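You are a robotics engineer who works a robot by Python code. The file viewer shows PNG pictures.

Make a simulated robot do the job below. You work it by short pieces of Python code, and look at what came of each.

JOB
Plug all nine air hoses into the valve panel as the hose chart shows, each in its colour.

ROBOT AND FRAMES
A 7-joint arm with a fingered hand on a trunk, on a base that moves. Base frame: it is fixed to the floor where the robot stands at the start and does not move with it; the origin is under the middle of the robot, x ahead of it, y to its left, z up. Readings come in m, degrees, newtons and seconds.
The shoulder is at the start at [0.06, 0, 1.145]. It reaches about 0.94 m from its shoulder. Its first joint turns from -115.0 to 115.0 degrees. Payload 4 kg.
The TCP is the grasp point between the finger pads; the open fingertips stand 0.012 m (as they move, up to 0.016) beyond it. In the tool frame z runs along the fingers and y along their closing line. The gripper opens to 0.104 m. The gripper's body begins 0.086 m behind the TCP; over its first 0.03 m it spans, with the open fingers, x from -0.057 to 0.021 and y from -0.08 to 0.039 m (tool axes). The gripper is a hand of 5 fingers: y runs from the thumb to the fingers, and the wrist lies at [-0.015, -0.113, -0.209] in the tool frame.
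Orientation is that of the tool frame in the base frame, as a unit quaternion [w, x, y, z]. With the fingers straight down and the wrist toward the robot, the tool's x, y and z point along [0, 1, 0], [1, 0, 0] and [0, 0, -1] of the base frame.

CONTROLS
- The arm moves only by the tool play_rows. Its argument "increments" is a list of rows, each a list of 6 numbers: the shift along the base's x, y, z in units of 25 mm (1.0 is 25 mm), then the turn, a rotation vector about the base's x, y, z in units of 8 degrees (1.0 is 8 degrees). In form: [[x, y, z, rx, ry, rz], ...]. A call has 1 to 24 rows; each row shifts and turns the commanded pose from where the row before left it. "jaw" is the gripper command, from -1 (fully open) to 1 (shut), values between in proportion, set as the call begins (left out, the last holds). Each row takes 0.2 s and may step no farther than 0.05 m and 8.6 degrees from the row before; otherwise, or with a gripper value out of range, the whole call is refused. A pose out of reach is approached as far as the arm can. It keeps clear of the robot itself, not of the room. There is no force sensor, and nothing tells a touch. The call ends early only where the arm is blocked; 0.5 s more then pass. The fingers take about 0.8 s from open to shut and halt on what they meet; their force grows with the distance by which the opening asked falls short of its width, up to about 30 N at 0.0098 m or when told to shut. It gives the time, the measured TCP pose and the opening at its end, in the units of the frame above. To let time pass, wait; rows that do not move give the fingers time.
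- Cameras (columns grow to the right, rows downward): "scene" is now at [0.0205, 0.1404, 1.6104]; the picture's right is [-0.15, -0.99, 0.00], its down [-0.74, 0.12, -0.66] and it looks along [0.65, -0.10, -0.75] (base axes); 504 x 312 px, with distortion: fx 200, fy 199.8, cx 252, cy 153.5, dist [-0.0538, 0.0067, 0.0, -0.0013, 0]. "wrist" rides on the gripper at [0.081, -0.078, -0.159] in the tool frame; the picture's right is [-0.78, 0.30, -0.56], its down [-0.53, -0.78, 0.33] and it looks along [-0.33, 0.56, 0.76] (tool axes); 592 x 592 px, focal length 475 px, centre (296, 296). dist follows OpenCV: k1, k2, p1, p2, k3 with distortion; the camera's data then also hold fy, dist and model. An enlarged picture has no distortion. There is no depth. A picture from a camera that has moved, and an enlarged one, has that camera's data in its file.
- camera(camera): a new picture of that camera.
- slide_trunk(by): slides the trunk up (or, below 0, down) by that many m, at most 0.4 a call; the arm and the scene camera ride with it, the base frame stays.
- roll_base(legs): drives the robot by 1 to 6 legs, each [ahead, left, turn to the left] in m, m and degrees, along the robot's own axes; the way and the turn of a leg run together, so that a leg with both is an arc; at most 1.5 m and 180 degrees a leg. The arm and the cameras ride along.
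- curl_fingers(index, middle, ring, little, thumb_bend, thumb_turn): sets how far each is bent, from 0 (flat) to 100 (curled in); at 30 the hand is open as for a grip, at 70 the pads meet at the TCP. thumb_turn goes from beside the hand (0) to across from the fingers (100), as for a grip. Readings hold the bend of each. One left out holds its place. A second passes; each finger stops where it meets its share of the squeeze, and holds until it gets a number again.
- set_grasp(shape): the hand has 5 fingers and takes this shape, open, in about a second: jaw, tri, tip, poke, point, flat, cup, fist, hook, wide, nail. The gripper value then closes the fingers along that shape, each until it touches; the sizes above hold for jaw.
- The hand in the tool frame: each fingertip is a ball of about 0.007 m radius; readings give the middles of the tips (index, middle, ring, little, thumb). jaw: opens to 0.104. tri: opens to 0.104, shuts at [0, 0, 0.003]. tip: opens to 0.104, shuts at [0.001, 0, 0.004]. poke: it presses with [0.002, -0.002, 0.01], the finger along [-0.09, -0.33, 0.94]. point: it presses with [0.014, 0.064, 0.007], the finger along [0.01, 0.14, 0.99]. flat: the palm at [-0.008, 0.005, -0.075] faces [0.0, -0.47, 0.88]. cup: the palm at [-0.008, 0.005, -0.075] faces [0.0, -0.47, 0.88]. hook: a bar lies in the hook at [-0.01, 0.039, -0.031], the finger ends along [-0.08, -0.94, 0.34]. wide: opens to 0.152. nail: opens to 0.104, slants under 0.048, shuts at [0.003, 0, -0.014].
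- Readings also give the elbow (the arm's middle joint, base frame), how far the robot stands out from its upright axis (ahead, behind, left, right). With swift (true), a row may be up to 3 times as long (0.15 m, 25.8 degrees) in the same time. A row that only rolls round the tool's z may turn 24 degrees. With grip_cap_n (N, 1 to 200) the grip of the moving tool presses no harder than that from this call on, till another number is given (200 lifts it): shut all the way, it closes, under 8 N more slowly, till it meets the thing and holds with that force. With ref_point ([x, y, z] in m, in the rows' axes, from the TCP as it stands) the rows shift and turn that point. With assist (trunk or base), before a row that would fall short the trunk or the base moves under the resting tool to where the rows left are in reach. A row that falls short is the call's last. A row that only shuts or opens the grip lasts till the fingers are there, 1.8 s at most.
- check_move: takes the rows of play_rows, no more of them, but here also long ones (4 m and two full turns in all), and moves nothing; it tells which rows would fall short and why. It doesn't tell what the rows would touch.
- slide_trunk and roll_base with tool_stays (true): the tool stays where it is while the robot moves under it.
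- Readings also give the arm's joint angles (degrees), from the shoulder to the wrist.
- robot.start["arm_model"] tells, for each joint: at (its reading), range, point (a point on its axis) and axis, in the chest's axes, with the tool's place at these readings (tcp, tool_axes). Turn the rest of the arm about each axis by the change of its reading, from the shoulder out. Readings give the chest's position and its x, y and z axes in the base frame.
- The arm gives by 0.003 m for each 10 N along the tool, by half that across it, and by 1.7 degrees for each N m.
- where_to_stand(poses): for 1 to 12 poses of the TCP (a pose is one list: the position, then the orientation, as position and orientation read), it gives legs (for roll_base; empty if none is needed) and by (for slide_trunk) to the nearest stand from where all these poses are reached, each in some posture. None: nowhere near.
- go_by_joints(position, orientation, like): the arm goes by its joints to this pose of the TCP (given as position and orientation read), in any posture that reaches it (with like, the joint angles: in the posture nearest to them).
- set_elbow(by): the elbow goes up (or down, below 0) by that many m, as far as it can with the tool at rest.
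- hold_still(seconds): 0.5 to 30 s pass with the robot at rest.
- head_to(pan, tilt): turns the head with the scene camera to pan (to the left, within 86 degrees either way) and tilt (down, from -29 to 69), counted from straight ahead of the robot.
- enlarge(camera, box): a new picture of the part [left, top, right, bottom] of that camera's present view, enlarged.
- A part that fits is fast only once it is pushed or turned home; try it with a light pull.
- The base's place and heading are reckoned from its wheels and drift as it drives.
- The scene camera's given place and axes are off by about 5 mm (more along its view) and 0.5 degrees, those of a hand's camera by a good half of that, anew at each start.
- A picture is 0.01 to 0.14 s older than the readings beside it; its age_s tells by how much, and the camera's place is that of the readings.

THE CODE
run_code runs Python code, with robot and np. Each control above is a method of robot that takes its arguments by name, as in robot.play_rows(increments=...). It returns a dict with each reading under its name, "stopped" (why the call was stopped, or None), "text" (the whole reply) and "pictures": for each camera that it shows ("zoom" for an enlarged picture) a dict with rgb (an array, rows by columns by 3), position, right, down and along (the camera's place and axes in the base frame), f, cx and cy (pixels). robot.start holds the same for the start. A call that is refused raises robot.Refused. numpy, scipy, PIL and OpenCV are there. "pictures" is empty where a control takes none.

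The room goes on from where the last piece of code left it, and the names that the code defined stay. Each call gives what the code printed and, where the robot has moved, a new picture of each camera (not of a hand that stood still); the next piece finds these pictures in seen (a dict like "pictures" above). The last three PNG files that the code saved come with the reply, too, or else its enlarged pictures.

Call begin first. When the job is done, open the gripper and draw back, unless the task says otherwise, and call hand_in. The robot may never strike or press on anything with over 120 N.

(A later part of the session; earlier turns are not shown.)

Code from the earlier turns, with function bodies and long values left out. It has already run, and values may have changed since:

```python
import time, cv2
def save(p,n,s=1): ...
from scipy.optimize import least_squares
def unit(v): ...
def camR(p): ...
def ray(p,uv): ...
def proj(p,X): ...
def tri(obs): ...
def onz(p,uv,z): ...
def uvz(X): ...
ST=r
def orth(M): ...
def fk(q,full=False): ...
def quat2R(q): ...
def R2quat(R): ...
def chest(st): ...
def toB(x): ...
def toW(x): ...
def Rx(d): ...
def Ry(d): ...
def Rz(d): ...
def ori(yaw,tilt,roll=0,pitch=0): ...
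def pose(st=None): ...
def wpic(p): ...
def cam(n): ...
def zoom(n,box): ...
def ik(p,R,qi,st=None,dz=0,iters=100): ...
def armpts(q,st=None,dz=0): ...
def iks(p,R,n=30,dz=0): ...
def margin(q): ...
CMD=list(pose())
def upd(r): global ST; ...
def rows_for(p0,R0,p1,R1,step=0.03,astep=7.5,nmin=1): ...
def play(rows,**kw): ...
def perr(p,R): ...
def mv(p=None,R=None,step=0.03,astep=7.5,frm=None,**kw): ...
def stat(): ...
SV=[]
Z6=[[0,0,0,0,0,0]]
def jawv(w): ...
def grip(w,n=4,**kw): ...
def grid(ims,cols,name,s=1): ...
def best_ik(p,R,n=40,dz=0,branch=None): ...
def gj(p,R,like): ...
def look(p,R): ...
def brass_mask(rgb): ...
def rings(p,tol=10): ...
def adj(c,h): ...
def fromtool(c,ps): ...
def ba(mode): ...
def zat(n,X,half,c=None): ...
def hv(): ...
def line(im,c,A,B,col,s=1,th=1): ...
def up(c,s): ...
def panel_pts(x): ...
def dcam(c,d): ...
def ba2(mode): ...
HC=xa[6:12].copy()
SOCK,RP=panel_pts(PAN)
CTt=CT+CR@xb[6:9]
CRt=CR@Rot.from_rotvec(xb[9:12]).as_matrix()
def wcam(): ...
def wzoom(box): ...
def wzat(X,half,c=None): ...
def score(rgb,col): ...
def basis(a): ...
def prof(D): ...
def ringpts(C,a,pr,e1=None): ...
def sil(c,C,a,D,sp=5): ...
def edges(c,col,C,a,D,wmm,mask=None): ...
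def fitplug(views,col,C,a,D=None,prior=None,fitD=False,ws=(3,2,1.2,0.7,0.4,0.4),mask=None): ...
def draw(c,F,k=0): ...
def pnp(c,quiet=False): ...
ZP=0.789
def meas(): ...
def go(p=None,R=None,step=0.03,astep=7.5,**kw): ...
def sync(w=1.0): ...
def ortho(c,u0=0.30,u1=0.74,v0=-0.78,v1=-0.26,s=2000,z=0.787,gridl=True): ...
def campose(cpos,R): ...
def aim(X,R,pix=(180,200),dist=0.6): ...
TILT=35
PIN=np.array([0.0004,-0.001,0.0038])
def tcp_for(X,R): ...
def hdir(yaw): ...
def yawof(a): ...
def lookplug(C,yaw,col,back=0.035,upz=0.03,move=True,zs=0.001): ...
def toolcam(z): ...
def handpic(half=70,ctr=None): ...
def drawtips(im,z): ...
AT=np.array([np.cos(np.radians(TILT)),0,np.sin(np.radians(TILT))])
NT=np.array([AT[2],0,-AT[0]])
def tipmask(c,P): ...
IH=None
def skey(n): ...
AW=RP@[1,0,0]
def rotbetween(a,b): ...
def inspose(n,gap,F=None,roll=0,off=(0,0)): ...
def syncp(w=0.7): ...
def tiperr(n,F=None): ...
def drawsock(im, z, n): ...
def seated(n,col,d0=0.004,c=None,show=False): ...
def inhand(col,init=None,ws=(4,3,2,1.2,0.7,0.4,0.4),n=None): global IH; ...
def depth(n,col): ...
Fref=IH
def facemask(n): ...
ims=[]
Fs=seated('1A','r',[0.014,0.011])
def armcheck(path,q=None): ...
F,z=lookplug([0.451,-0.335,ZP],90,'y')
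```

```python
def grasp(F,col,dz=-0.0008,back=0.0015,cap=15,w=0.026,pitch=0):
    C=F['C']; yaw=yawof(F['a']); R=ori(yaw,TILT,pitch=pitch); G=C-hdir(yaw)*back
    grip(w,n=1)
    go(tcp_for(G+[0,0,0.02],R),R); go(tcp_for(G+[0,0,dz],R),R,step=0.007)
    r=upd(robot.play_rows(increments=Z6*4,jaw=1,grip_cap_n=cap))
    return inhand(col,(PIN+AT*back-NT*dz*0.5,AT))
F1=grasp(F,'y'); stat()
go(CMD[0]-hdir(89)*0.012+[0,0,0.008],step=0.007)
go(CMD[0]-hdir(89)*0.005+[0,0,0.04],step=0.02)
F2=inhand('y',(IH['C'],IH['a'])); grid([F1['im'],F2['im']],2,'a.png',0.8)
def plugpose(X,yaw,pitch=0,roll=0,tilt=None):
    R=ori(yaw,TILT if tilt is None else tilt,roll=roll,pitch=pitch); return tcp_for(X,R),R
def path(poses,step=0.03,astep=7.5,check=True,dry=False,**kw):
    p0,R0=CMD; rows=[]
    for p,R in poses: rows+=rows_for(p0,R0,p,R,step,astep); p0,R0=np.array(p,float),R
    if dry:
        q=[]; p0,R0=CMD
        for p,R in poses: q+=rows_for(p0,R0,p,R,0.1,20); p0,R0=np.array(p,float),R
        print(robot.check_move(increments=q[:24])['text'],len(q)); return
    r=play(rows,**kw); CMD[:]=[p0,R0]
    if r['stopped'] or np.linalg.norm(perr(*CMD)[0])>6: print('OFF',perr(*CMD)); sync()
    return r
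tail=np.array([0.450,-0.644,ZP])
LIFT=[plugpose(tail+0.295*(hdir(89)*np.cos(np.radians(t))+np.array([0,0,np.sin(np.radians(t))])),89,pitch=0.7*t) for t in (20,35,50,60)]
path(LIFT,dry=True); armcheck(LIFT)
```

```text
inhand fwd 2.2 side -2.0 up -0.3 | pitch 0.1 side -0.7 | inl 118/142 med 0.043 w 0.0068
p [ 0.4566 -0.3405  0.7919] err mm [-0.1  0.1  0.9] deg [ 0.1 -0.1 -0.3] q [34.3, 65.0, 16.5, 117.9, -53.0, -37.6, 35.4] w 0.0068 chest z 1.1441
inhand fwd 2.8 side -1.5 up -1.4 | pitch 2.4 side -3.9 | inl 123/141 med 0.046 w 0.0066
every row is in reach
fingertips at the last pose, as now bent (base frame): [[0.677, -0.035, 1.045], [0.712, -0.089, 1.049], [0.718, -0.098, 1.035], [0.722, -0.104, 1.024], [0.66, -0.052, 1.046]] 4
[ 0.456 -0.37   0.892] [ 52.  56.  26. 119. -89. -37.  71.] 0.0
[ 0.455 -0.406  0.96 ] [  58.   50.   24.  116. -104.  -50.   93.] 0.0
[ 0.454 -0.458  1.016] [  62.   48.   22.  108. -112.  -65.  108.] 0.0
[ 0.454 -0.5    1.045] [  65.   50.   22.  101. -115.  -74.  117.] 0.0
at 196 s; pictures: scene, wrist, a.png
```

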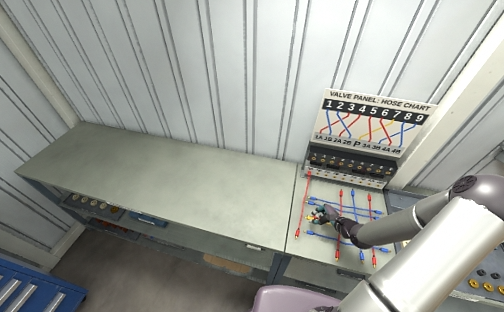

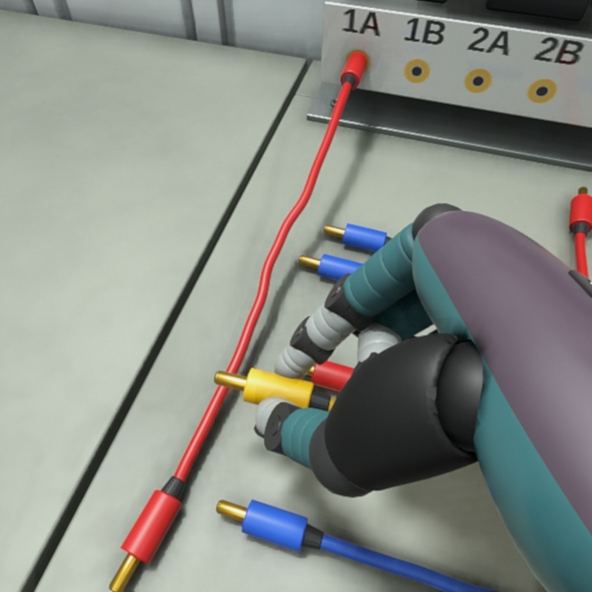

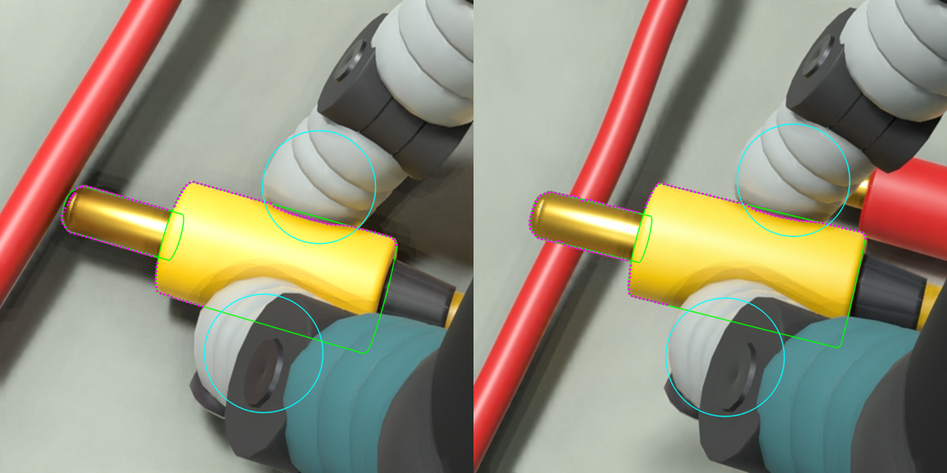

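```python
upd(robot.head_to(pan=5,tilt=45))
ims=[]
path(LIFT[:2]); ims.append(inhand('y',(IH['C'],IH['a']))['im'])
path(LIFT[2:]); ims.append(inhand('y',(IH['C'],IH['a']))['im'])
go(CMD[0]+[0,0,0.06]); ims.append(inhand('y',(IH['C'],IH['a']))['im']); stat()
z=zat('scene',[0.46,-0.52,0.93],90); save(z,'b.png',2)
```

```text
inhand fwd 3.2 side -1.3 up -1.0 | pitch 4.0 side 3.0 | inl 118/140 med 0.027 w 0.0082
inhand fwd 3.6 side -0.1 up -4.5 | pitch 7.2 side -0.1 | inl 109/140 med 0.076 w 0.0082
inhand fwd 3.5 side -0.4 up -4.0 | pitch 8.7 side -0.2 | inl 108/142 med 0.088 w 0.0082
p [ 0.4555 -0.5002  1.1044] err mm [ 2.   0.1 -0.5] deg [-0.2  0.1 -0.2] q [62.8, 41.0, 18.6, 102.6, -112.0, -78.7, 122.3] w 0.0082 chest z 1.1438
at 203 s; pictures: scene, wrist, b.png
```

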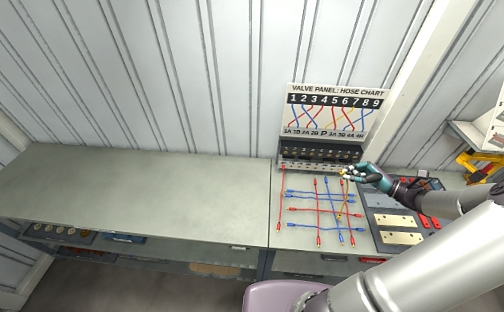

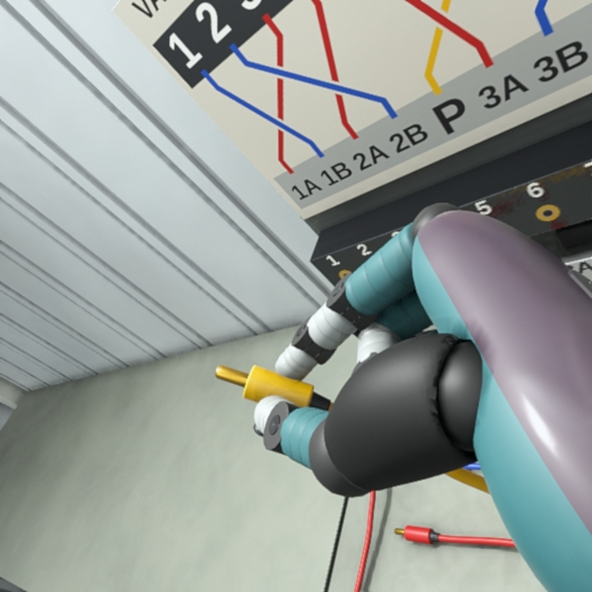

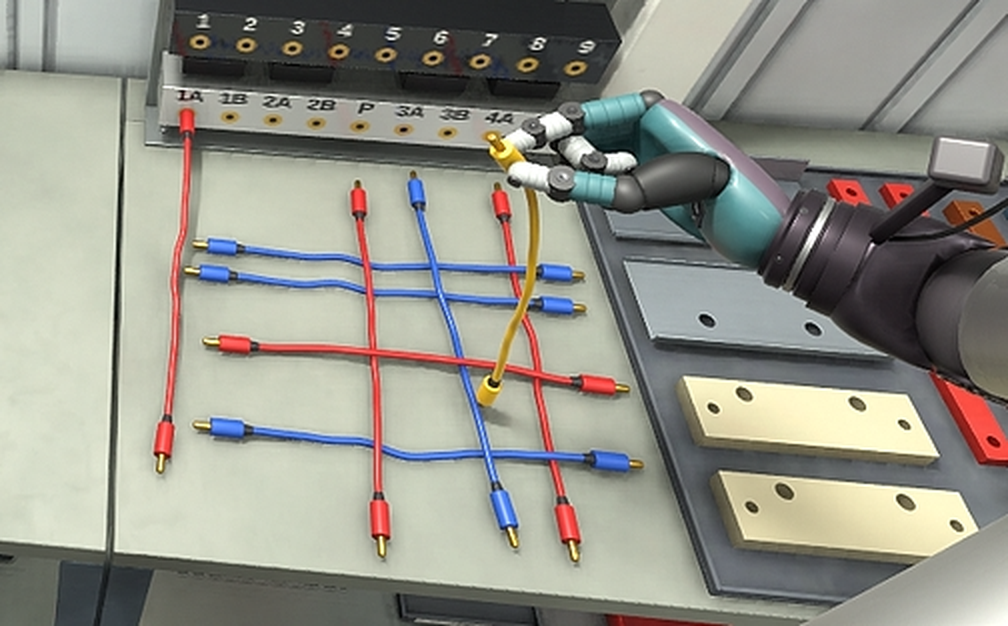

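```python
def arc(tail,yaw,ths,rad=0.295,k=0.7):
    return [plugpose(np.array(tail)+rad*(hdir(yaw)*np.cos(np.radians(t))+np.array([0,0,np.sin(np.radians(t))])),yaw,pitch=k*t) for t in ths]
def hang(tail,yaw,h):
    return plugpose(np.array(tail)+hdir(yaw)*0.06+[0,0,h],yaw,pitch=42)
def release(up_=0.05):
    grip(0.026,n=3); go(CMD[0]+[0,0,0.015],step=0.008); go(CMD[0]+[0,0,up_-0.015])
tailP=np.array([0.66,-0.215,ZP])
go(CMD[0]+[0,0,0.06])
P=[hang([0.55,-0.35,ZP],90,0.38),hang(tailP,90,0.37),hang(tailP,90,0.325)]+arc(tailP,90,(60,45,30,15,5),0.30)
path(P,dry=True); armcheck(P)
path(P[:2],step=0.025); upd(robot.hold_still(seconds=1.0)); path(P[2:],step=0.025)
Fq=inhand('y',(PIN+AT*0.003-NT*0.001,AT)); stat()
```

```text
every row is in reach
fingertips at the last pose, as now bent (base frame): [[0.422, 0.527, 0.815], [0.447, 0.486, 0.858], [0.458, 0.472, 0.853], [0.466, 0.463, 0.849], [0.406, 0.512, 0.816]] 12
[ 0.551 -0.294  1.169] [ 42.  32.  31. 107. -92. -56. 126.] 0.0
[ 0.661 -0.159  1.159] [ 22.  45.  35.  88. -87. -37. 127.] 0.0
[ 0.661 -0.159  1.114] [ 22.  51.  35.  89. -84. -38. 119.] 0.0
[ 0.661 -0.069  1.049] [ 13.  61.  38.  86. -68. -32.  99.] 0.0
[ 0.661 -0.007  1.002] [  2.  63.  34.  81. -56. -23.  87.] 0.0
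[0.661 0.041 0.941] [-10.  67.  26.  73. -43. -16.  76.] 0.0
[0.661 0.072 0.869] [-22.  72.  15.  64. -33. -11.  71.] 0.0
[0.661 0.081 0.818] [-29.  78.   7.  57. -29.  -6.  70.] 0.0
inhand fwd 3.3 side -1.2 up -2.2 | pitch 14.3 side -2.2 | inl 125/138 med 0.018 w 0.0066
p [0.661  0.0808 0.8178] err mm [-0.  -0.3 -0.1] deg [-0.1  0.  -0.1] q [-29.6, 77.3, 5.9, 57.9, -28.8, -6.8, 71.5] w 0.0066 chest z 1.1442
at 216 s; pictures: scene, wrist, 297_zoom.png
```

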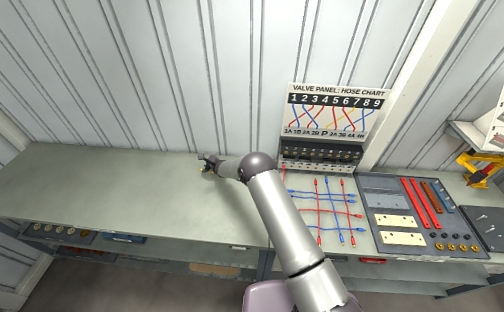

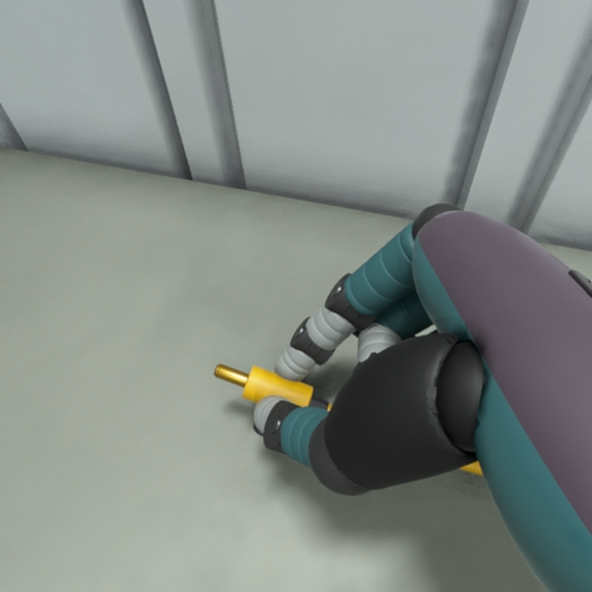

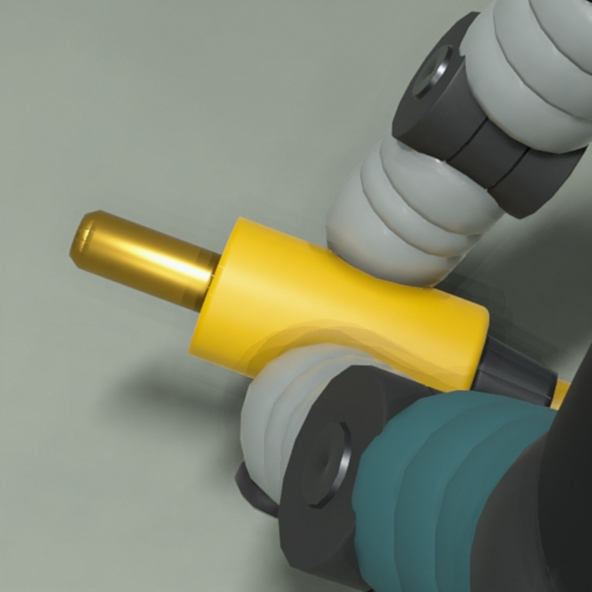

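```python
def setdown(tail,yaw,rad=0.30):
    X=np.array(tail)+hdir(yaw)*rad; X[2]=ZP+0.005
    go(*plugpose(X,yaw),step=0.008); release(0.09); return X
def travel(X,yaw,z=0.93):
    # move above X at height z with the given yaw (yaw changes are split so the short way is unambiguous)
    p0,R0=CMD; y0=yawof(R0@AT); P=[]
    if p0[2]<z-0.02: P.append((np.r_[p0[:2],z],R0))
    global YAW
    y0=YAW+((y0-YAW+180)%360-180); n=int(max(1,np.ceil(abs(yaw-y0)/45))); s=np.r_[p0[:2],max(z,p0[2])]; e=np.r_[X[:2],z]
    for i in range(1,n+1): P.append(plugpose(s+(e-s)*i/n,y0+(yaw-y0)*i/n))
    YAW=yaw; return path(P,step=0.04)
YAW=90
def pick(C,yaw,col,**kw):
    C=np.array([C[0],C[1],C[2] if len(C)>2 else ZP]); 
    if ST['grip_width']<0.02: grip(0.026,n=2)
    travel(C-hdir(yaw)*0.035,yaw); sync()
    F,z=lookplug(C,yaw,col); im=draw(z,F)
    assert F['inl']>0.8*F['n'] and F['inl']>70 and abs(F['C'][2]-C[2])<0.003,'bad fit'
    F1=grasp(F,col,**kw); return F,F1,im
def liftout(tail,F):
    yaw=YAW+((yawof(F['a'])-YAW+180)%360-180)
    go(CMD[0]-hdir(yaw)*0.008+[0,0,0.012],step=0.008)
    path(arc(tail,yaw,(10,20,35,50,60))+[hang(np.array(tail)+hdir(yaw)*0.08,yaw,0.33),hang(np.array(tail)+hdir(yaw)*0.08,yaw,0.38)],step=0.025)
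def lay(tail,yaw,via=[],ths=(60,45,30,15,5)):
    global YAW
    path(via+[hang(tail,yaw,0.37)],step=0.025); upd(robot.hold_still(seconds=1.0)); YAW=yaw
    path([hang(tail,yaw,0.325)]+arc(tail,yaw,ths,0.30),step=0.025)
PARK={}
PARK['Y']=setdown(tailP,90)
F,F1,im=pick([0.490,-0.373],90,'r'); grid([im,F1['im']],2,'a.png',0.6)
assert 0.004<ST['grip_width']<0.011
liftout([0.480,-0.678,ZP],F); print(ST['grip_width']); stat()
```

```text
plug [ 0.4864 -0.3727  0.7883] yaw 92.1 pitch -0.4 inl 159 160
inhand fwd 1.9 side -0.6 up -0.0 | pitch 0.1 side 1.5 | inl 120/138 med 0.028 w 0.0069
0.0064
p [ 0.4785 -0.542   1.1686] err mm [ 2.5 -0.2 -0.9] deg [-0.   0.   0.1] q [52.0, 39.1, 4.1, 88.8, -108.5, -92.5, 132.8] w 0.0064 chest z 1.1453
at 238 s; pictures: scene, wrist, a.png
```

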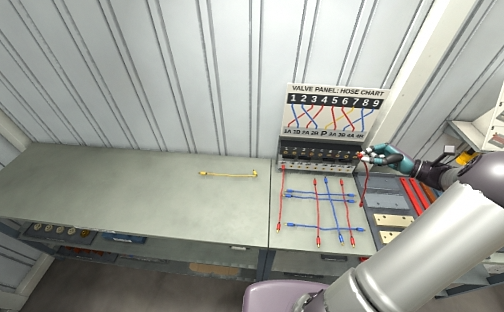

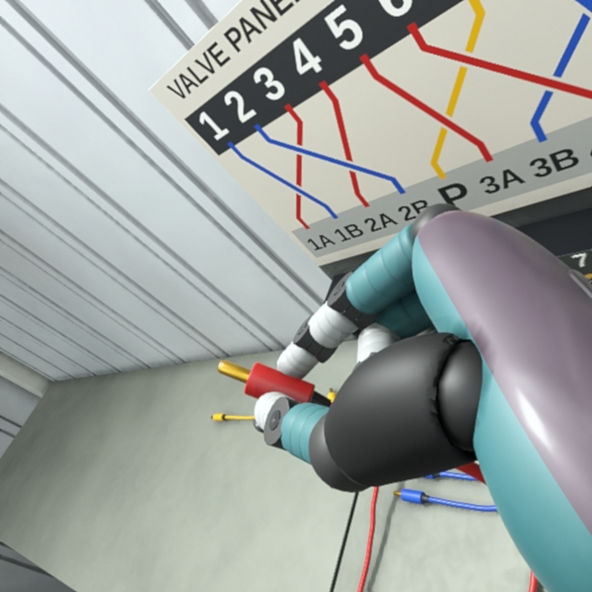

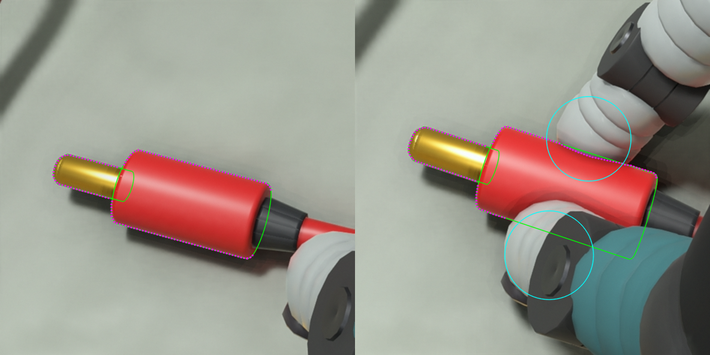

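```python
z=zat('scene',[0.66,-0.12,0.79],60); save(z,'b.png',2)
inhand('r',(IH['C'],IH['a']));
```

```text
fit failed need at least one array to concatenate
at 242 s; pictures: b.png
```

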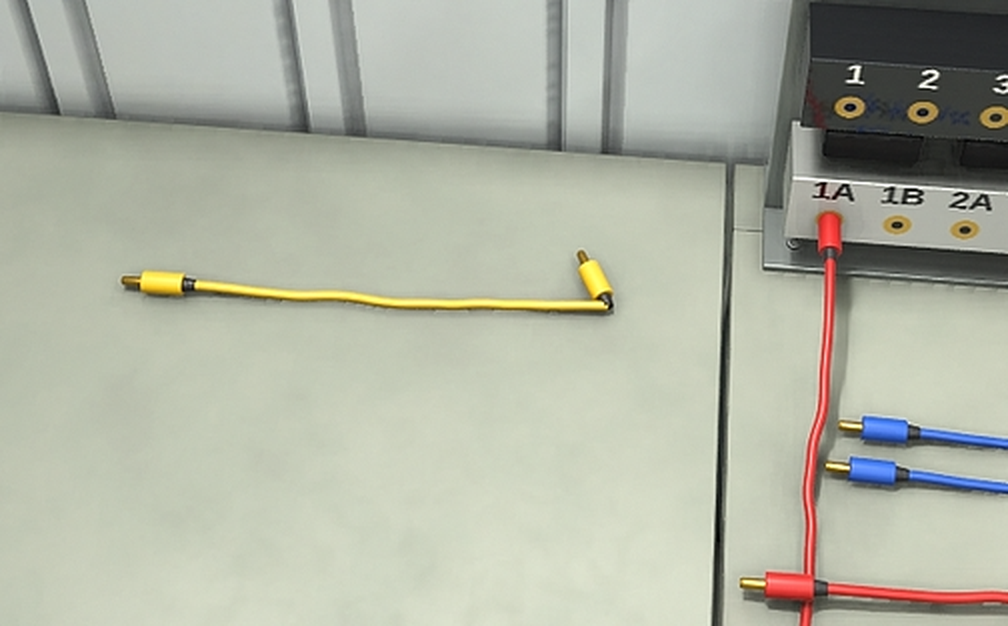

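```python
upd(robot.hold_still(seconds=0.5)); print(ST['grip_width'],ST['fingertips'])
z=zat('scene',[0.50,-0.5,0.79],80); save(z,'b.png',2)
```

```text
0.0 [[0.0029, 0.0027, 0.0035], [-0.0094, -0.0037, -0.0551], [-0.0247, -0.0067, -0.0622], [-0.0357, -0.007, -0.0674], [-0.0007, -0.0077, 0.0037]]
at 243 s; pictures: scene, wrist, b.png
```

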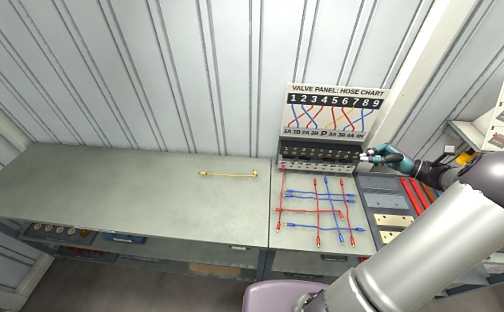

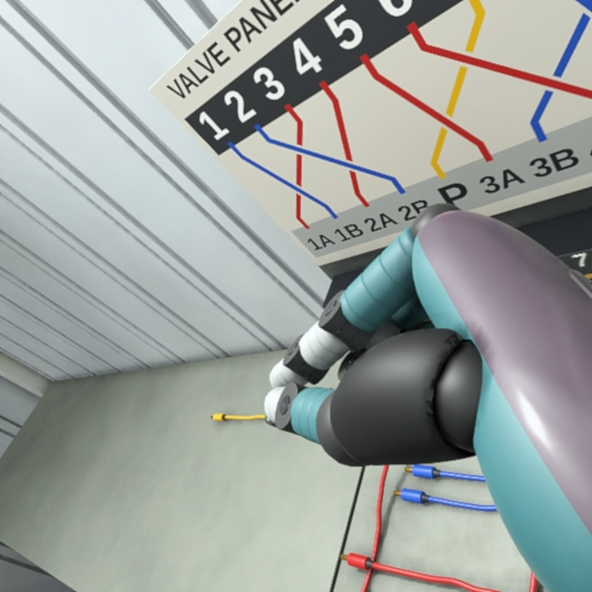

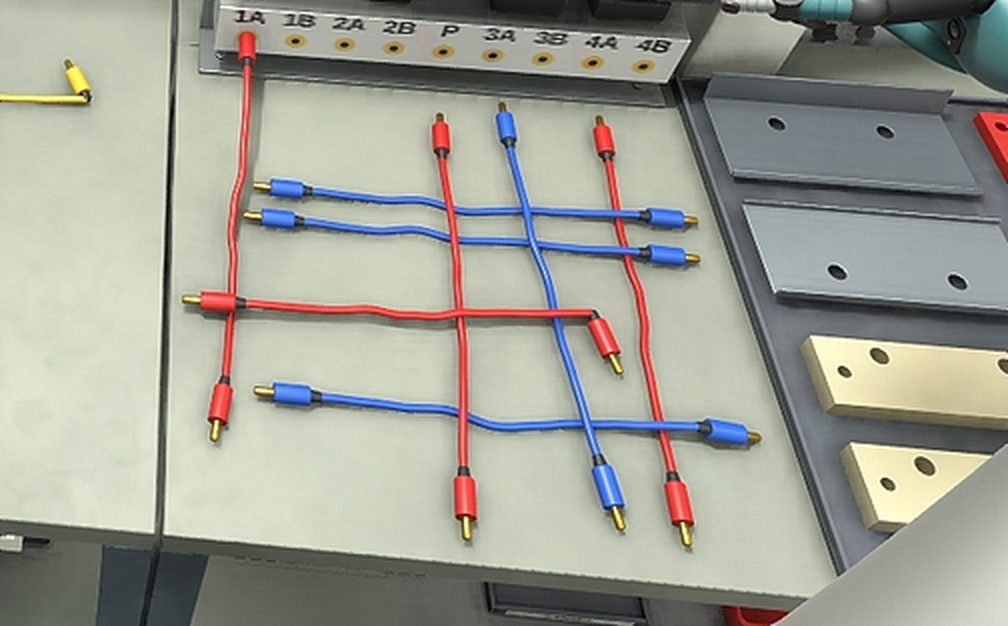

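```python
go(*plugpose([0.50,-0.35,1.0],90))
YAW=90; grip(0.03,n=2)
travel(PARK['Y']-hdir(90)*0.035,90); sync()
F,z=lookplug([0.66,0.083,ZP],90,'y')
upd(robot.set_grasp(shape='nail')); grip(0.026); print(ST['fingertips'],ST['bend'])
ft=np.array(ST['fingertips']); PINN=(ft[0]+ft[4])/2; print(PINN)
TN=15
Rn=ori(yawof(F['a']),TN); G=F['C']-F['a']*0.0015
PINN=np.array([0.0025,0,-0.0143])
go(G+[0,0,0.02]-Rn@PINN,Rn); go(G+[0,0,0.001]-Rn@PINN,Rn,step=0.007)
ATN=np.array([np.cos(np.radians(TN)),0,np.sin(np.radians(TN))])
zz=handpic(80,PINN+ATN*0.008); ims=[draw(z,F),drawtips(zz['rgb'].copy(),zz)]; grid(ims,2,'a.png'); stat()
```

```text
plug [0.6582 0.0886 0.7885] yaw 90.2 pitch -0.3 inl 155 157
[[0.0024, 0.0198, -0.0146], [-0.0089, -0.0032, -0.0467], [-0.025, -0.0071, -0.0555], [-0.0358, -0.008, -0.0613], [0.0021, -0.0212, -0.0146]] [71.0, 93.0, 95.0, 96.0, 50.0, 100.0]
[ 0.0022 -0.0007 -0.0146]
p [0.6588 0.0884 0.7749] err mm [ 0.6 -0.  -0.2] deg [-0.2  0.  -0. ] q [-38.0, 84.3, 1.8, 41.2, -40.3, 20.8, 75.9] w 0.0265 chest z 1.145
at 260 s; pictures: scene, wrist, a.png
```

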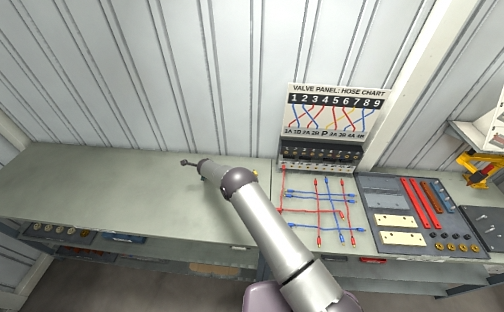

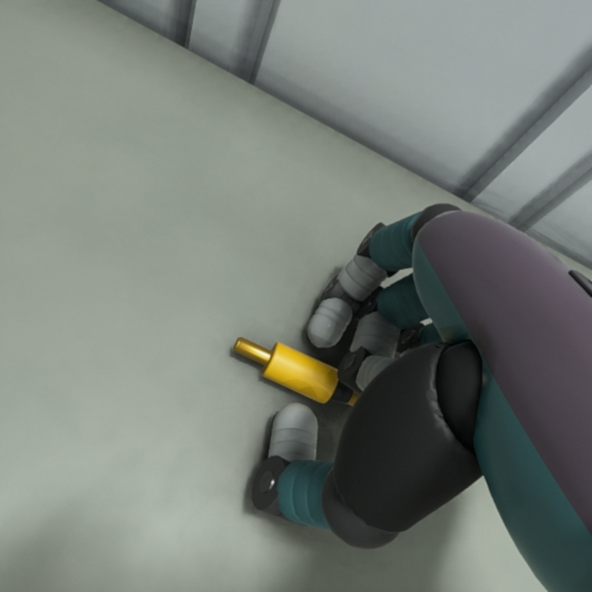

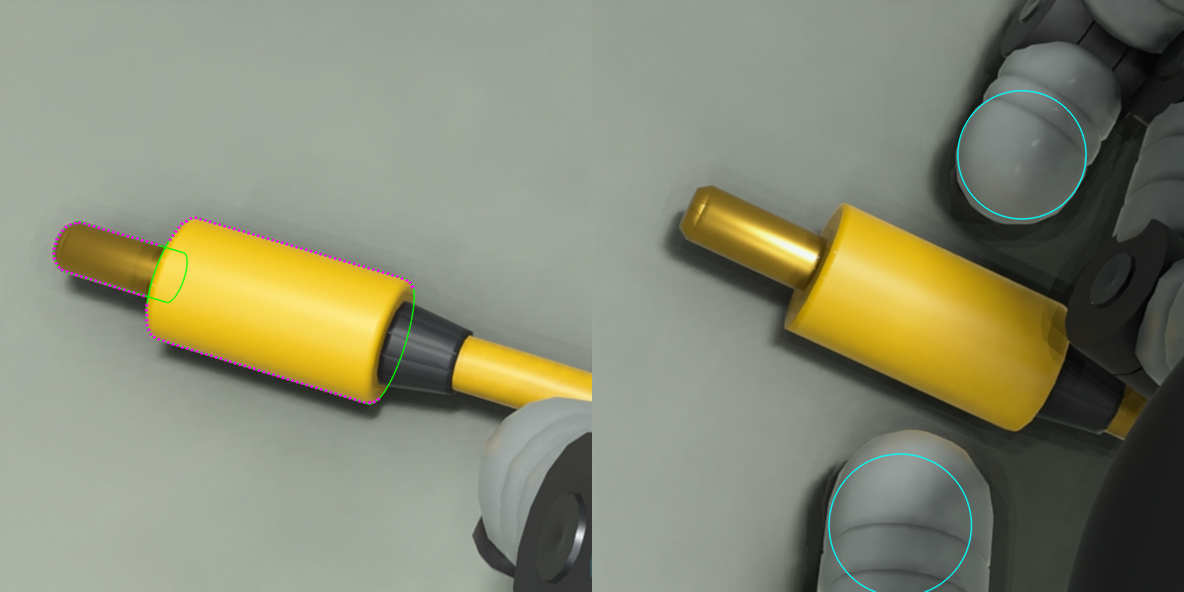

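```python
go(CMD[0]+[0,0,-0.0015])
r=upd(robot.play_rows(increments=Z6*4,jaw=1,grip_cap_n=5)); print(r['grip_width'],r['fingertips'],r['t'])
def inhandN(col,init=None):
    z=handpic(80,PINN+ATN*0.008); C0,a0=init or (PINN+ATN*0.0015,ATN)
    F=fitplug([z],col,C0,a0,prior=lambda C_,a_:[C_[1]/0.003,a_[1]/0.2],ws=(4,3,2,1.2,0.7,0.4))
    NTN=np.array([ATN[2],0,-ATN[0]]); d=(F['C']-PINN)*1000; a=F['a']
    print('nail fwd %.1f side %.1f up %.1f pitch %.1f side %.1f inl %d/%d w %.4f'%(d@ATN,d[1],d@NTN,np.degrees(np.arctan2(a@NTN,a@ATN)),np.degrees(np.arcsin(a[1])),F['inl'],F['n'],ST['grip_width']))
    F['im']=drawtips(draw(z,F),z); return F
N1=inhandN('y')
go(CMD[0]+[0,-0.004,0.048],step=0.008); N2=inhandN('y',(N1['C'],N1['a']))
upd(robot.hold_still(seconds=4)); N3=inhandN('y',(N2['C'],N2['a']))
grid([N1['im'],N2['im'],N3['im']],3,'a.png',0.7)
```

```text
0.0084 [[0.004, 0.0105, -0.0129], [-0.0092, -0.004, -0.0552], [-0.0248, -0.0061, -0.0631], [-0.0354, -0.0071, -0.0677], [0.0033, -0.0142, -0.0145]] 262.4
nail fwd 3.2 side -1.5 up 0.4 pitch 2.0 side -2.9 inl 150/153 w 0.0084
nail fwd 3.3 side -1.2 up -0.2 pitch 5.3 side -3.4 inl 142/152 w 0.0083
nail fwd 3.5 side -1.0 up -0.0 pitch 5.6 side -1.7 inl 142/152 w 0.0083
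at 269 s; pictures: scene, wrist, a.png
```

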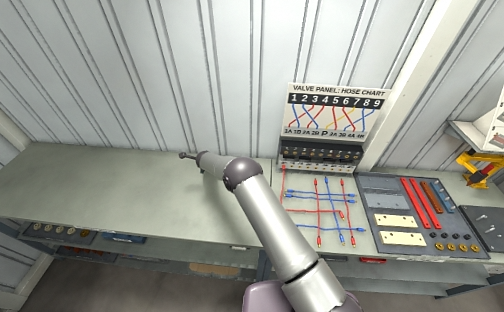

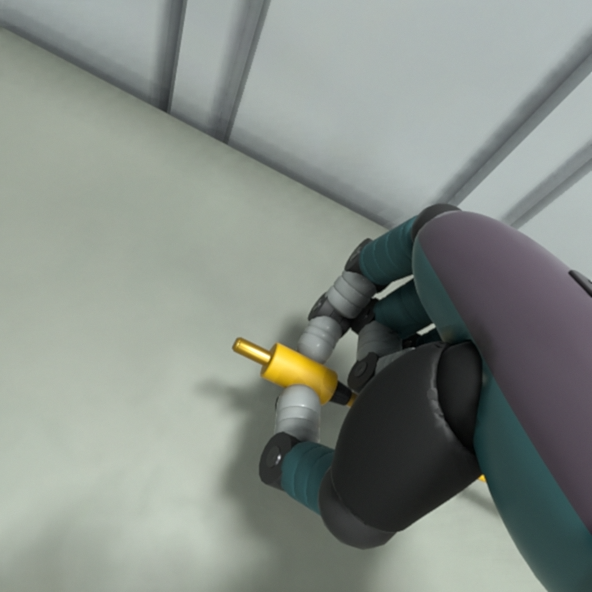

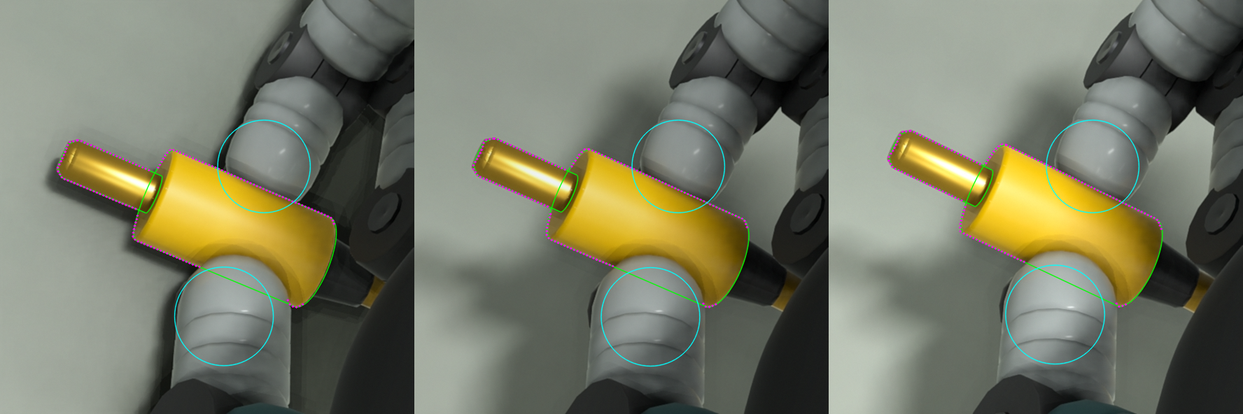

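```python
def pinpose(X,yaw,pitch=0,roll=0,tilt=None,pin=None):
    R=ori(yaw,TN if tilt is None else tilt,roll=roll,pitch=pitch); return np.array(X)-R@(PINN if pin is None else pin),R
X=np.array([0.655,0.07,0.85]); Nq=N3
go(*pinpose(X,90,pitch=-20),astep=5); Nq=inhandN('y',(Nq['C'],Nq['a']))
for k in range(3):
    path([pinpose(X+[-0.03,-0.01,0.0],90,pitch=-20),pinpose(X+[0,0,0.02],90,pitch=-20),pinpose(X,90,pitch=-20)],step=0.01); Nq=inhandN('y',(Nq['C'],Nq['a'])); print(ST['t'])
save(Nq['im'],'a.png',0.7); stat()
```

```text
nail fwd 3.7 side -0.8 up -0.2 pitch 8.2 side -1.3 inl 138/146 w 0.0083
nail fwd 3.9 side -1.2 up 0.1 pitch 9.7 side -1.3 inl 139/140 w 0.0087
273.6
nail fwd 3.9 side -1.2 up 0.2 pitch 11.2 side -1.3 inl 138/138 w 0.0087
277.0
nail fwd 3.4 side -1.2 up 0.2 pitch 11.8 side -2.5 inl 134/136 w 0.0088
280.4
p [0.6574 0.0647 0.8372] err mm [ 2.4 -1.5  1.2] deg [-0.1  0.1  0.2] q [-41.0, 81.6, 3.8, 33.6, -43.9, 46.0, 64.6] w 0.0088 chest z 1.1456
at 281 s; pictures: scene, wrist, a.png
```

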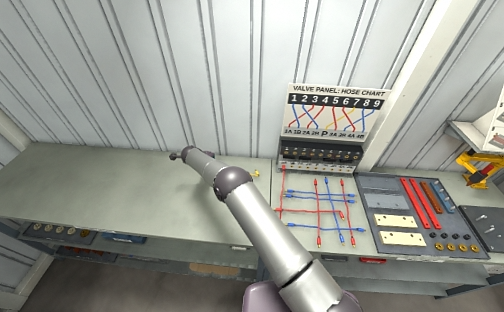

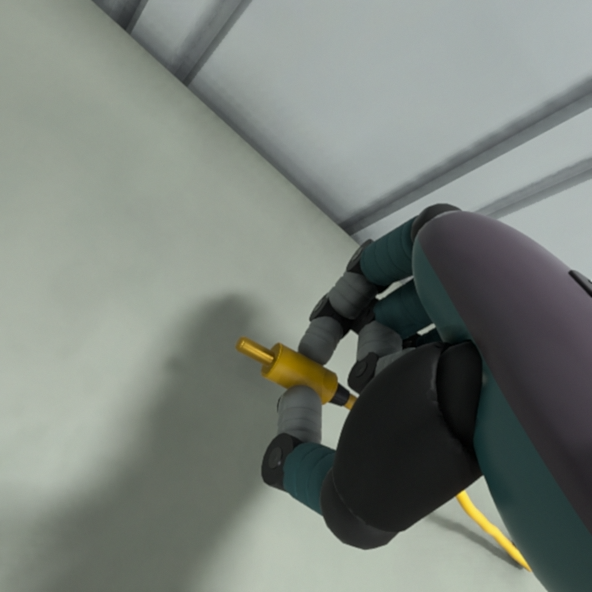

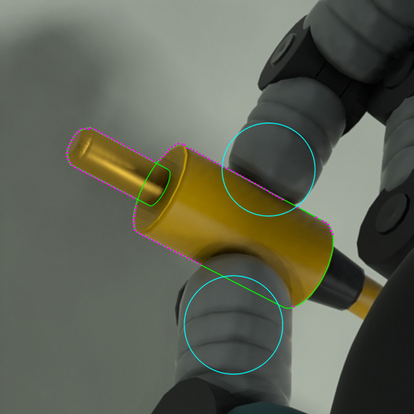

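```python
go(*pinpose([0.658,0.085,ZP+0.02],90,pitch=-5)); go(*pinpose([0.658,0.087,ZP+0.003],90,pitch=-3),step=0.008)
grip(0.026,n=3); go(CMD[0]+[0,0,0.015],step=0.008); go(CMD[0]+[0,0,0.04])
upd(robot.set_grasp(shape='tip')); grip(0.026); sync()
F,z=lookplug([0.658,0.089,ZP],90,'y')
F1=grasp(F,'y',dz=-0.002,cap=6); print(ST['fingertips'])
go(CMD[0]+[0,-0.004,0.048],step=0.008); Nq=inhand('y',(IH['C'],IH['a'])); print(ST['fingertips'])
go(*plugpose(X,90,pitch=-20),astep=5); Nq=inhand('y',(IH['C'],IH['a']))
for k in range(3):
    path([plugpose(X+[-0.03,-0.01,0.0],90,pitch=-20),plugpose(X+[0,0,0.02],90,pitch=-20),plugpose(X,90,pitch=-20)],step=0.01); Nq=inhand('y',(IH['C'],IH['a'])); print(ST['t'])
    if Nq['up']<-2.5: break
grid([F1['im'],Nq['im']],2,'a.png',0.7); stat()
go(*plugpose([0.658,0.085,ZP+0.02],90,pitch=-5)); go(*plugpose([0.658,0.087,ZP+0.004],90,pitch=-3),step=0.008); release(0.09)
```

```text
plug [0.6576 0.0882 0.7886] yaw 92.2 pitch -0.2 inl 157 157
inhand fwd 2.3 side 0.8 up 1.2 | pitch -0.5 side 0.1 | inl 132/141 med 0.023 w 0.0206
[[0.0006, 0.0115, 0.002], [-0.0083, -0.0024, -0.0581], [-0.0249, -0.0044, -0.0657], [-0.0368, -0.0063, -0.0694], [0.0023, -0.0132, 0.0022]]
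fit failed need at least one array to concatenate
[[0.0018, 0.0046, 0.0035], [-0.0093, -0.0035, -0.0513], [-0.0254, -0.0061, -0.0584], [-0.0352, -0.0081, -0.0652], [0.0005, -0.0057, 0.0026]]
fit failed need at least one array to concatenate
fit failed need at least one array to concatenate
301.5
p [0.6567 0.0678 0.8542] err mm [ 0.7 -0.8  0.6] deg [0.2 0.1 0.2] q [-33.8, 72.0, 7.6, 53.4, -47.1, 22.0, 77.6] w 0.0004 chest z 1.1456
at 307 s; pictures: scene, wrist, a.png
```

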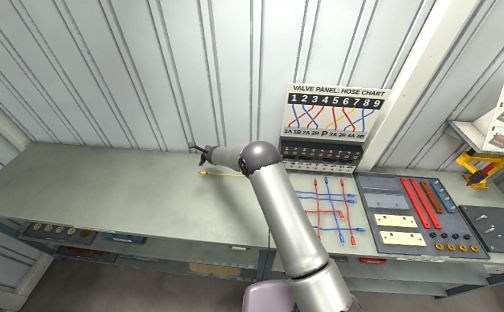

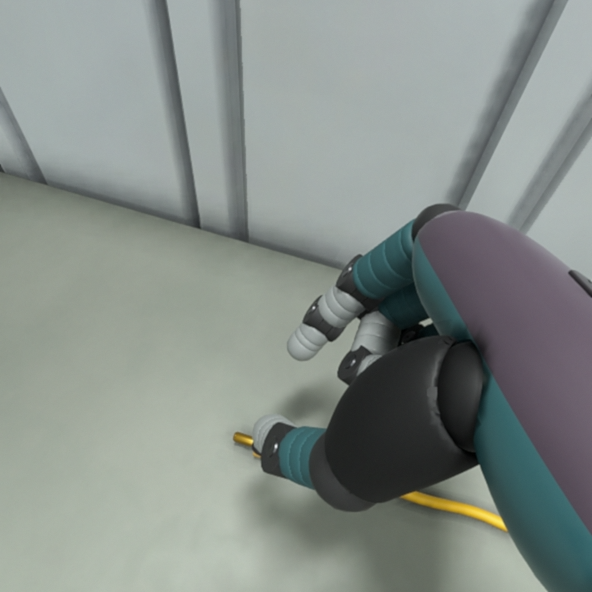

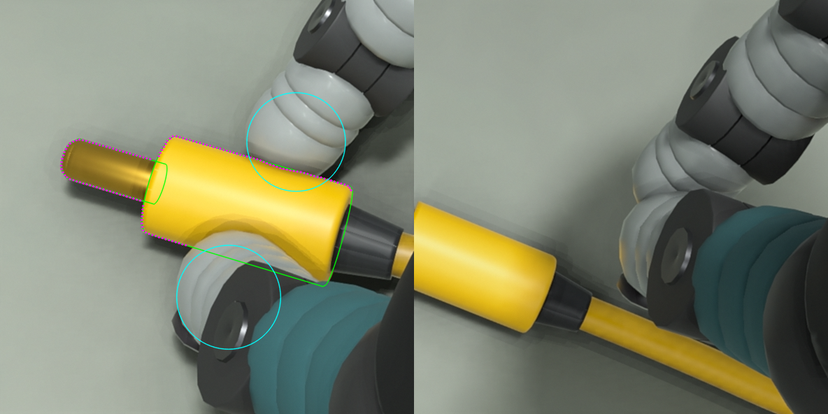

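```python
def onu(c,uv,u):
    o,d=ray(c,uv); return o+d*(u-o[0])/d[0]
c3=adj(SV[3][0],HC); c5=adj(SV[5][0],HC); c13=adj(SV[13][0],HC); c1=adj(SV[1][0],HC)
print('upper top-left',onu(c3,(120,65),0.7094),'upper bottom',onu(c3,(160,156),0.7094),'lower top',onu(c3,(181,215),0.7094),'lower bottom',onu(c3,(211,273),0.7094))
print('top back corner',onz(c3,(71,45),onu(c3,(120,65),0.7094)[2]))
YAW=90
go(*plugpose([0.55,-0.15,0.95],80))
p=[0.50,-0.45,1.0]; R=ori(45,35); q,e=ik(p,R,[30,30,20,125,0,-25,20]); 
go(p,R); stat(); YAW=45
Rov=ori(35,20,roll=10); pov=aim([0.52,-0.49,0.787],Rov,(190,185),0.52); print(pov,ik(pov,Rov,ST['joint angles']))
```

```text
upper top-left [ 0.7094 -0.3031  0.9724] upper bottom [ 0.7094 -0.3029  0.9199] lower top [ 0.7094 -0.2996  0.8773] lower bottom [ 0.7094 -0.3022  0.8181]
top back corner [ 0.7597 -0.3036  0.9724]
p [ 0.5008 -0.449   0.9969] err mm [ 0.8  1.  -3.1] deg [ 0.2 -0.1  0.3] q [-14.9, 25.9, -36.0, 130.5, -39.5, -29.3, 89.7] w 0.0262 chest z 1.1445
[ 0.2787 -0.3971  1.0338] (array([  3.967 , -18.    ,   0.6826, 152.    , -27.4053,  23.7303,  82.1501]), np.float64(0.037412324025741836))
at 312 s; pictures: scene, wrist
```

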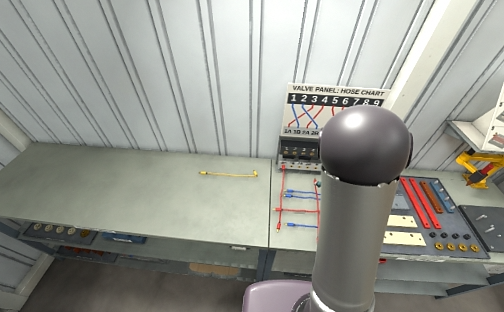

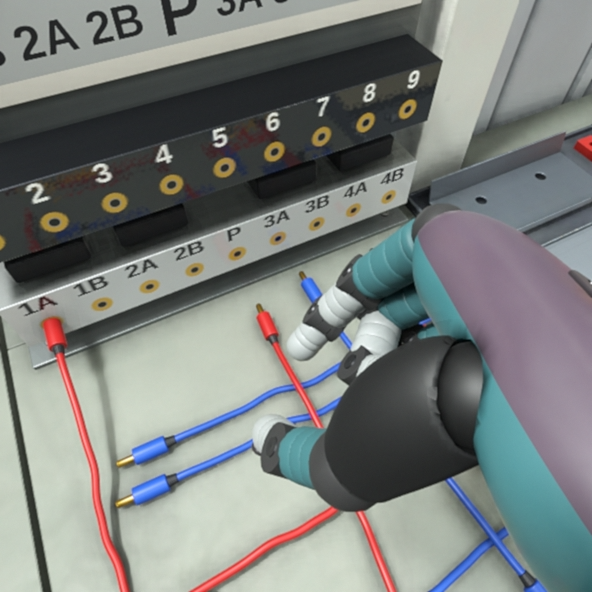

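```python
cw=wcam(); save(cw,'c.png',1); save(c13,'b.png',1)
PASIDE=plugpose([0.50,-0.72,1.08],45)
q,e=ik(*PASIDE,[60,40,25,105,-60,-20,60]); print(q,e)
gj(*PASIDE,q); stat(); sync(); YAW=45
HS=np.zeros(6)
def szoom(X,half): return adj(zat('scene',X,half),HS)
z=zat('scene',[0.7094,-0.5,0.89],50); o=rings(z,14); print(len(o))
ks=list(o)
s=least_squares(lambda h:np.r_[((proj(adj(z,h),[SOCK[k] for k in ks])-[o[k][0] for k in ks])/0.4).ravel(),h[:3]/0.005,h[3:]/0.009],np.zeros(6)); HS=s.x; print(HS,s.cost)
z=szoom([0.50,-0.5,0.79],80); save(ortho(z,s=1600),'a.png')
```

```text
[  64.7129   30.1107   16.5372   96.5254 -122.3307  -29.5386  138.2752] 4.706312407280043e-06
p [ 0.4983 -0.7235  1.0822] err mm [-0.7 -1.  -0.7] deg [-0.1 -0.  -0.1] q [61.1, 29.4, 11.7, 96.7, -119.0, -31.0, 136.3] w 0.0262 chest z 1.1442
17
[ 0.0035 -0.003  -0.0049 -0.0052  0.0055 -0.0095] 3.020173673994307
at 316 s; pictures: scene, wrist, c.png, b.png, a.png
```

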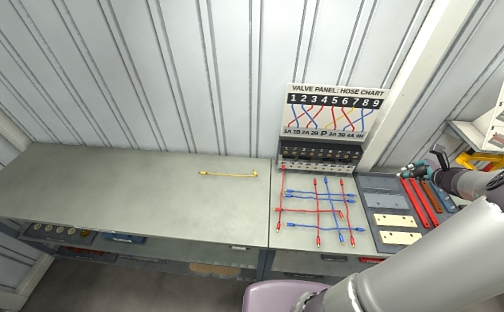

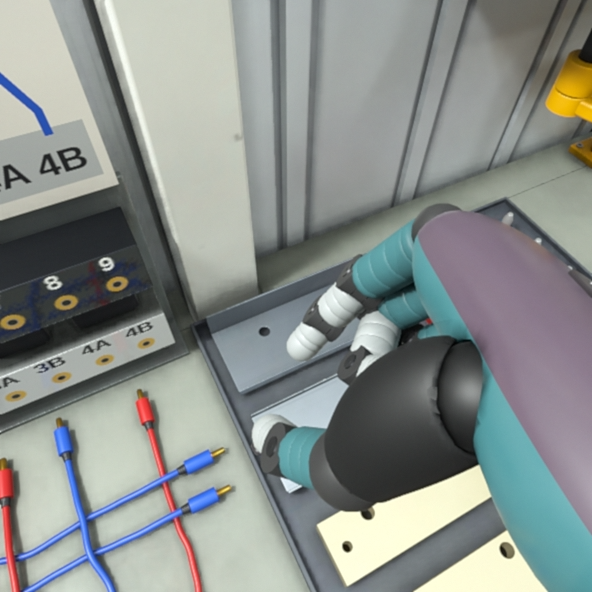

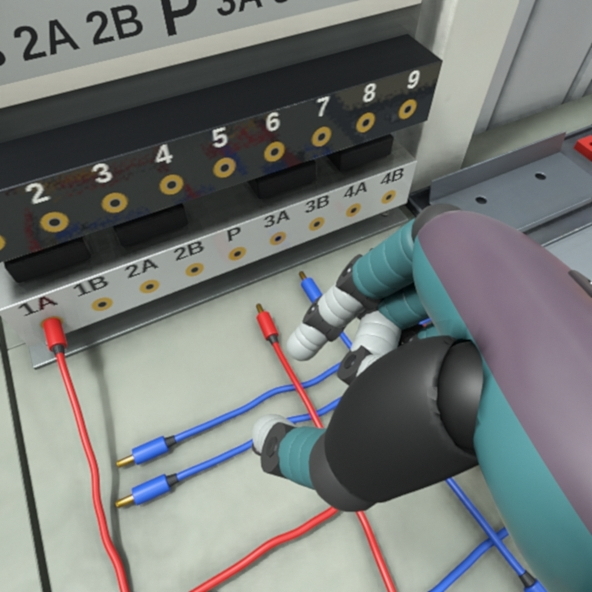

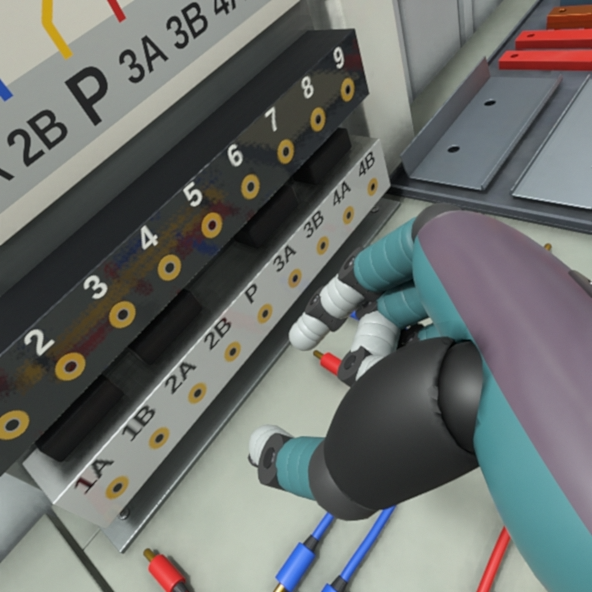

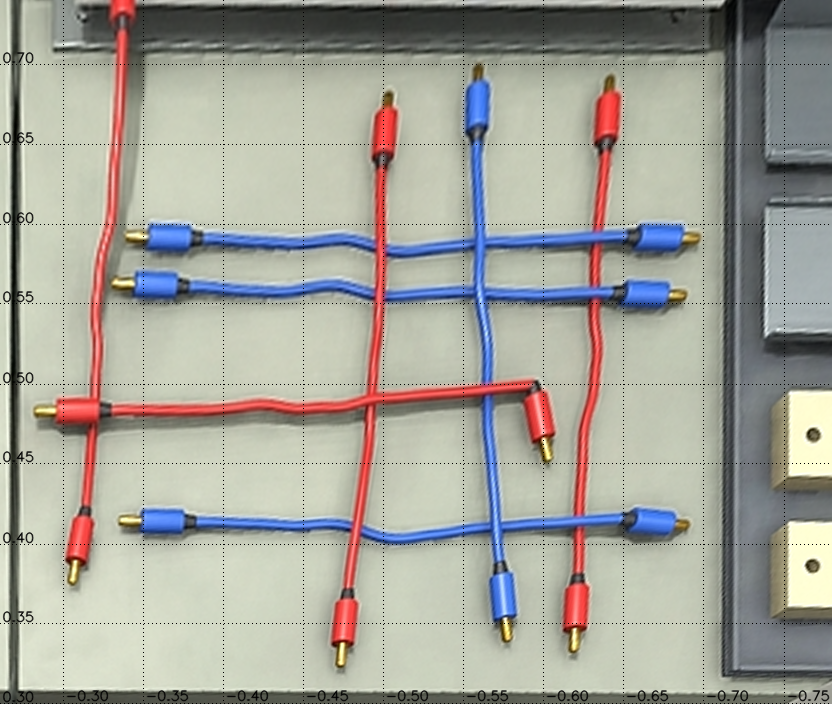

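```python
print('chart',tri([(cw,(110,27)),(c13,(40,137))]))
NTN=np.array([ATN[2],0,-ATN[0]])
def lookfree(C,yaw,col,back=0.035,upz=0.035,zs=0.004,ps=0.15,pitch=0,move=True):
    R=ori(yaw,TILT)
    if move: go(tcp_for(np.array(C)-hdir(yaw)*back+[0,0,upz],R),R)
    c=sync(0.6); z=wzat(np.array(C)+hdir(yaw)*0.005,75,c)
    z['position']=CMD[0]+CMD[1]@CTt; z['right'],z['down'],z['along']=(CMD[1]@CRt).T
    pr=lambda C_,a_:[(C_[2]-C[2])/zs,a_[2]/ps]
    a0=hdir(yaw)*np.cos(np.radians(pitch))+[0,0,np.sin(np.radians(pitch))]
    # coarse start from the colour blob nearest to the guess
    m=(score(z['rgb'],col)>45).astype(np.uint8); mm=z['f']/np.linalg.norm(np.array(C)-z['position'])*0.001
    dt=cv2.distanceTransform(m,cv2.DIST_L2,5); nl,lab,st_,cen=cv2.connectedComponentsWithStats((dt>4.6*mm).astype(np.uint8))
    C0=np.array(C,float)
    if nl>1:
        uv=proj(z,C); k=1+np.argmin([np.linalg.norm(cen[i]-uv) if st_[i,4]>20*mm*mm else 1e9 for i in range(1,nl)])
        C0=onz(z,cen[k],C[2]); ys,xs=np.nonzero(lab==k); w_,v_=np.linalg.eigh(np.cov(xs,ys)); d=onz(z,cen[k]+v_[:,1]*10,C[2])-C0
        d=unit(d)*np.sign(d@hdir(yaw)); a0=d*np.cos(np.radians(pitch))+[0,0,np.sin(np.radians(pitch))]
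    F=fitplug([z],col,C0,a0,prior=pr,ws=(4,3,2,1.2,0.7,0.4,0.4))
    F['yaw']=yaw+((yawof(F['a'])-yaw+180)%360-180); F['pitch']=np.degrees(np.arcsin(F['a'][2]))
    print('plug',F['C'],'yaw %.1f pitch %.1f'%(F['yaw'],F['pitch']),'inl',F['inl'],F['n'],'med %.3f'%F['med'])
    F['im']=draw(z,F); return F
C=np.array([0.477,-0.309,0.797])
travel(C-hdir(90)*0.035,90); sync()
F=lookfree(C,90,'r'); save(F['im'],'a.png',0.8); stat()
```

```text
chart (array([ 0.7461, -0.4528,  1.0336]), array([0.0019, 0.0019]))
plug [ 0.4792 -0.3078  0.7947] yaw 89.5 pitch -2.6 inl 134 135 med 0.016
p [ 0.4783 -0.3468  0.8349] err mm [ 0.2  0.4 -0.3] deg [-0.  -0.2 -0.1] q [40.8, 59.6, 24.7, 117.4, -59.6, -28.0, 41.0] w 0.0262 chest z 1.1452
at 321 s; pictures: scene, wrist, a.png
```

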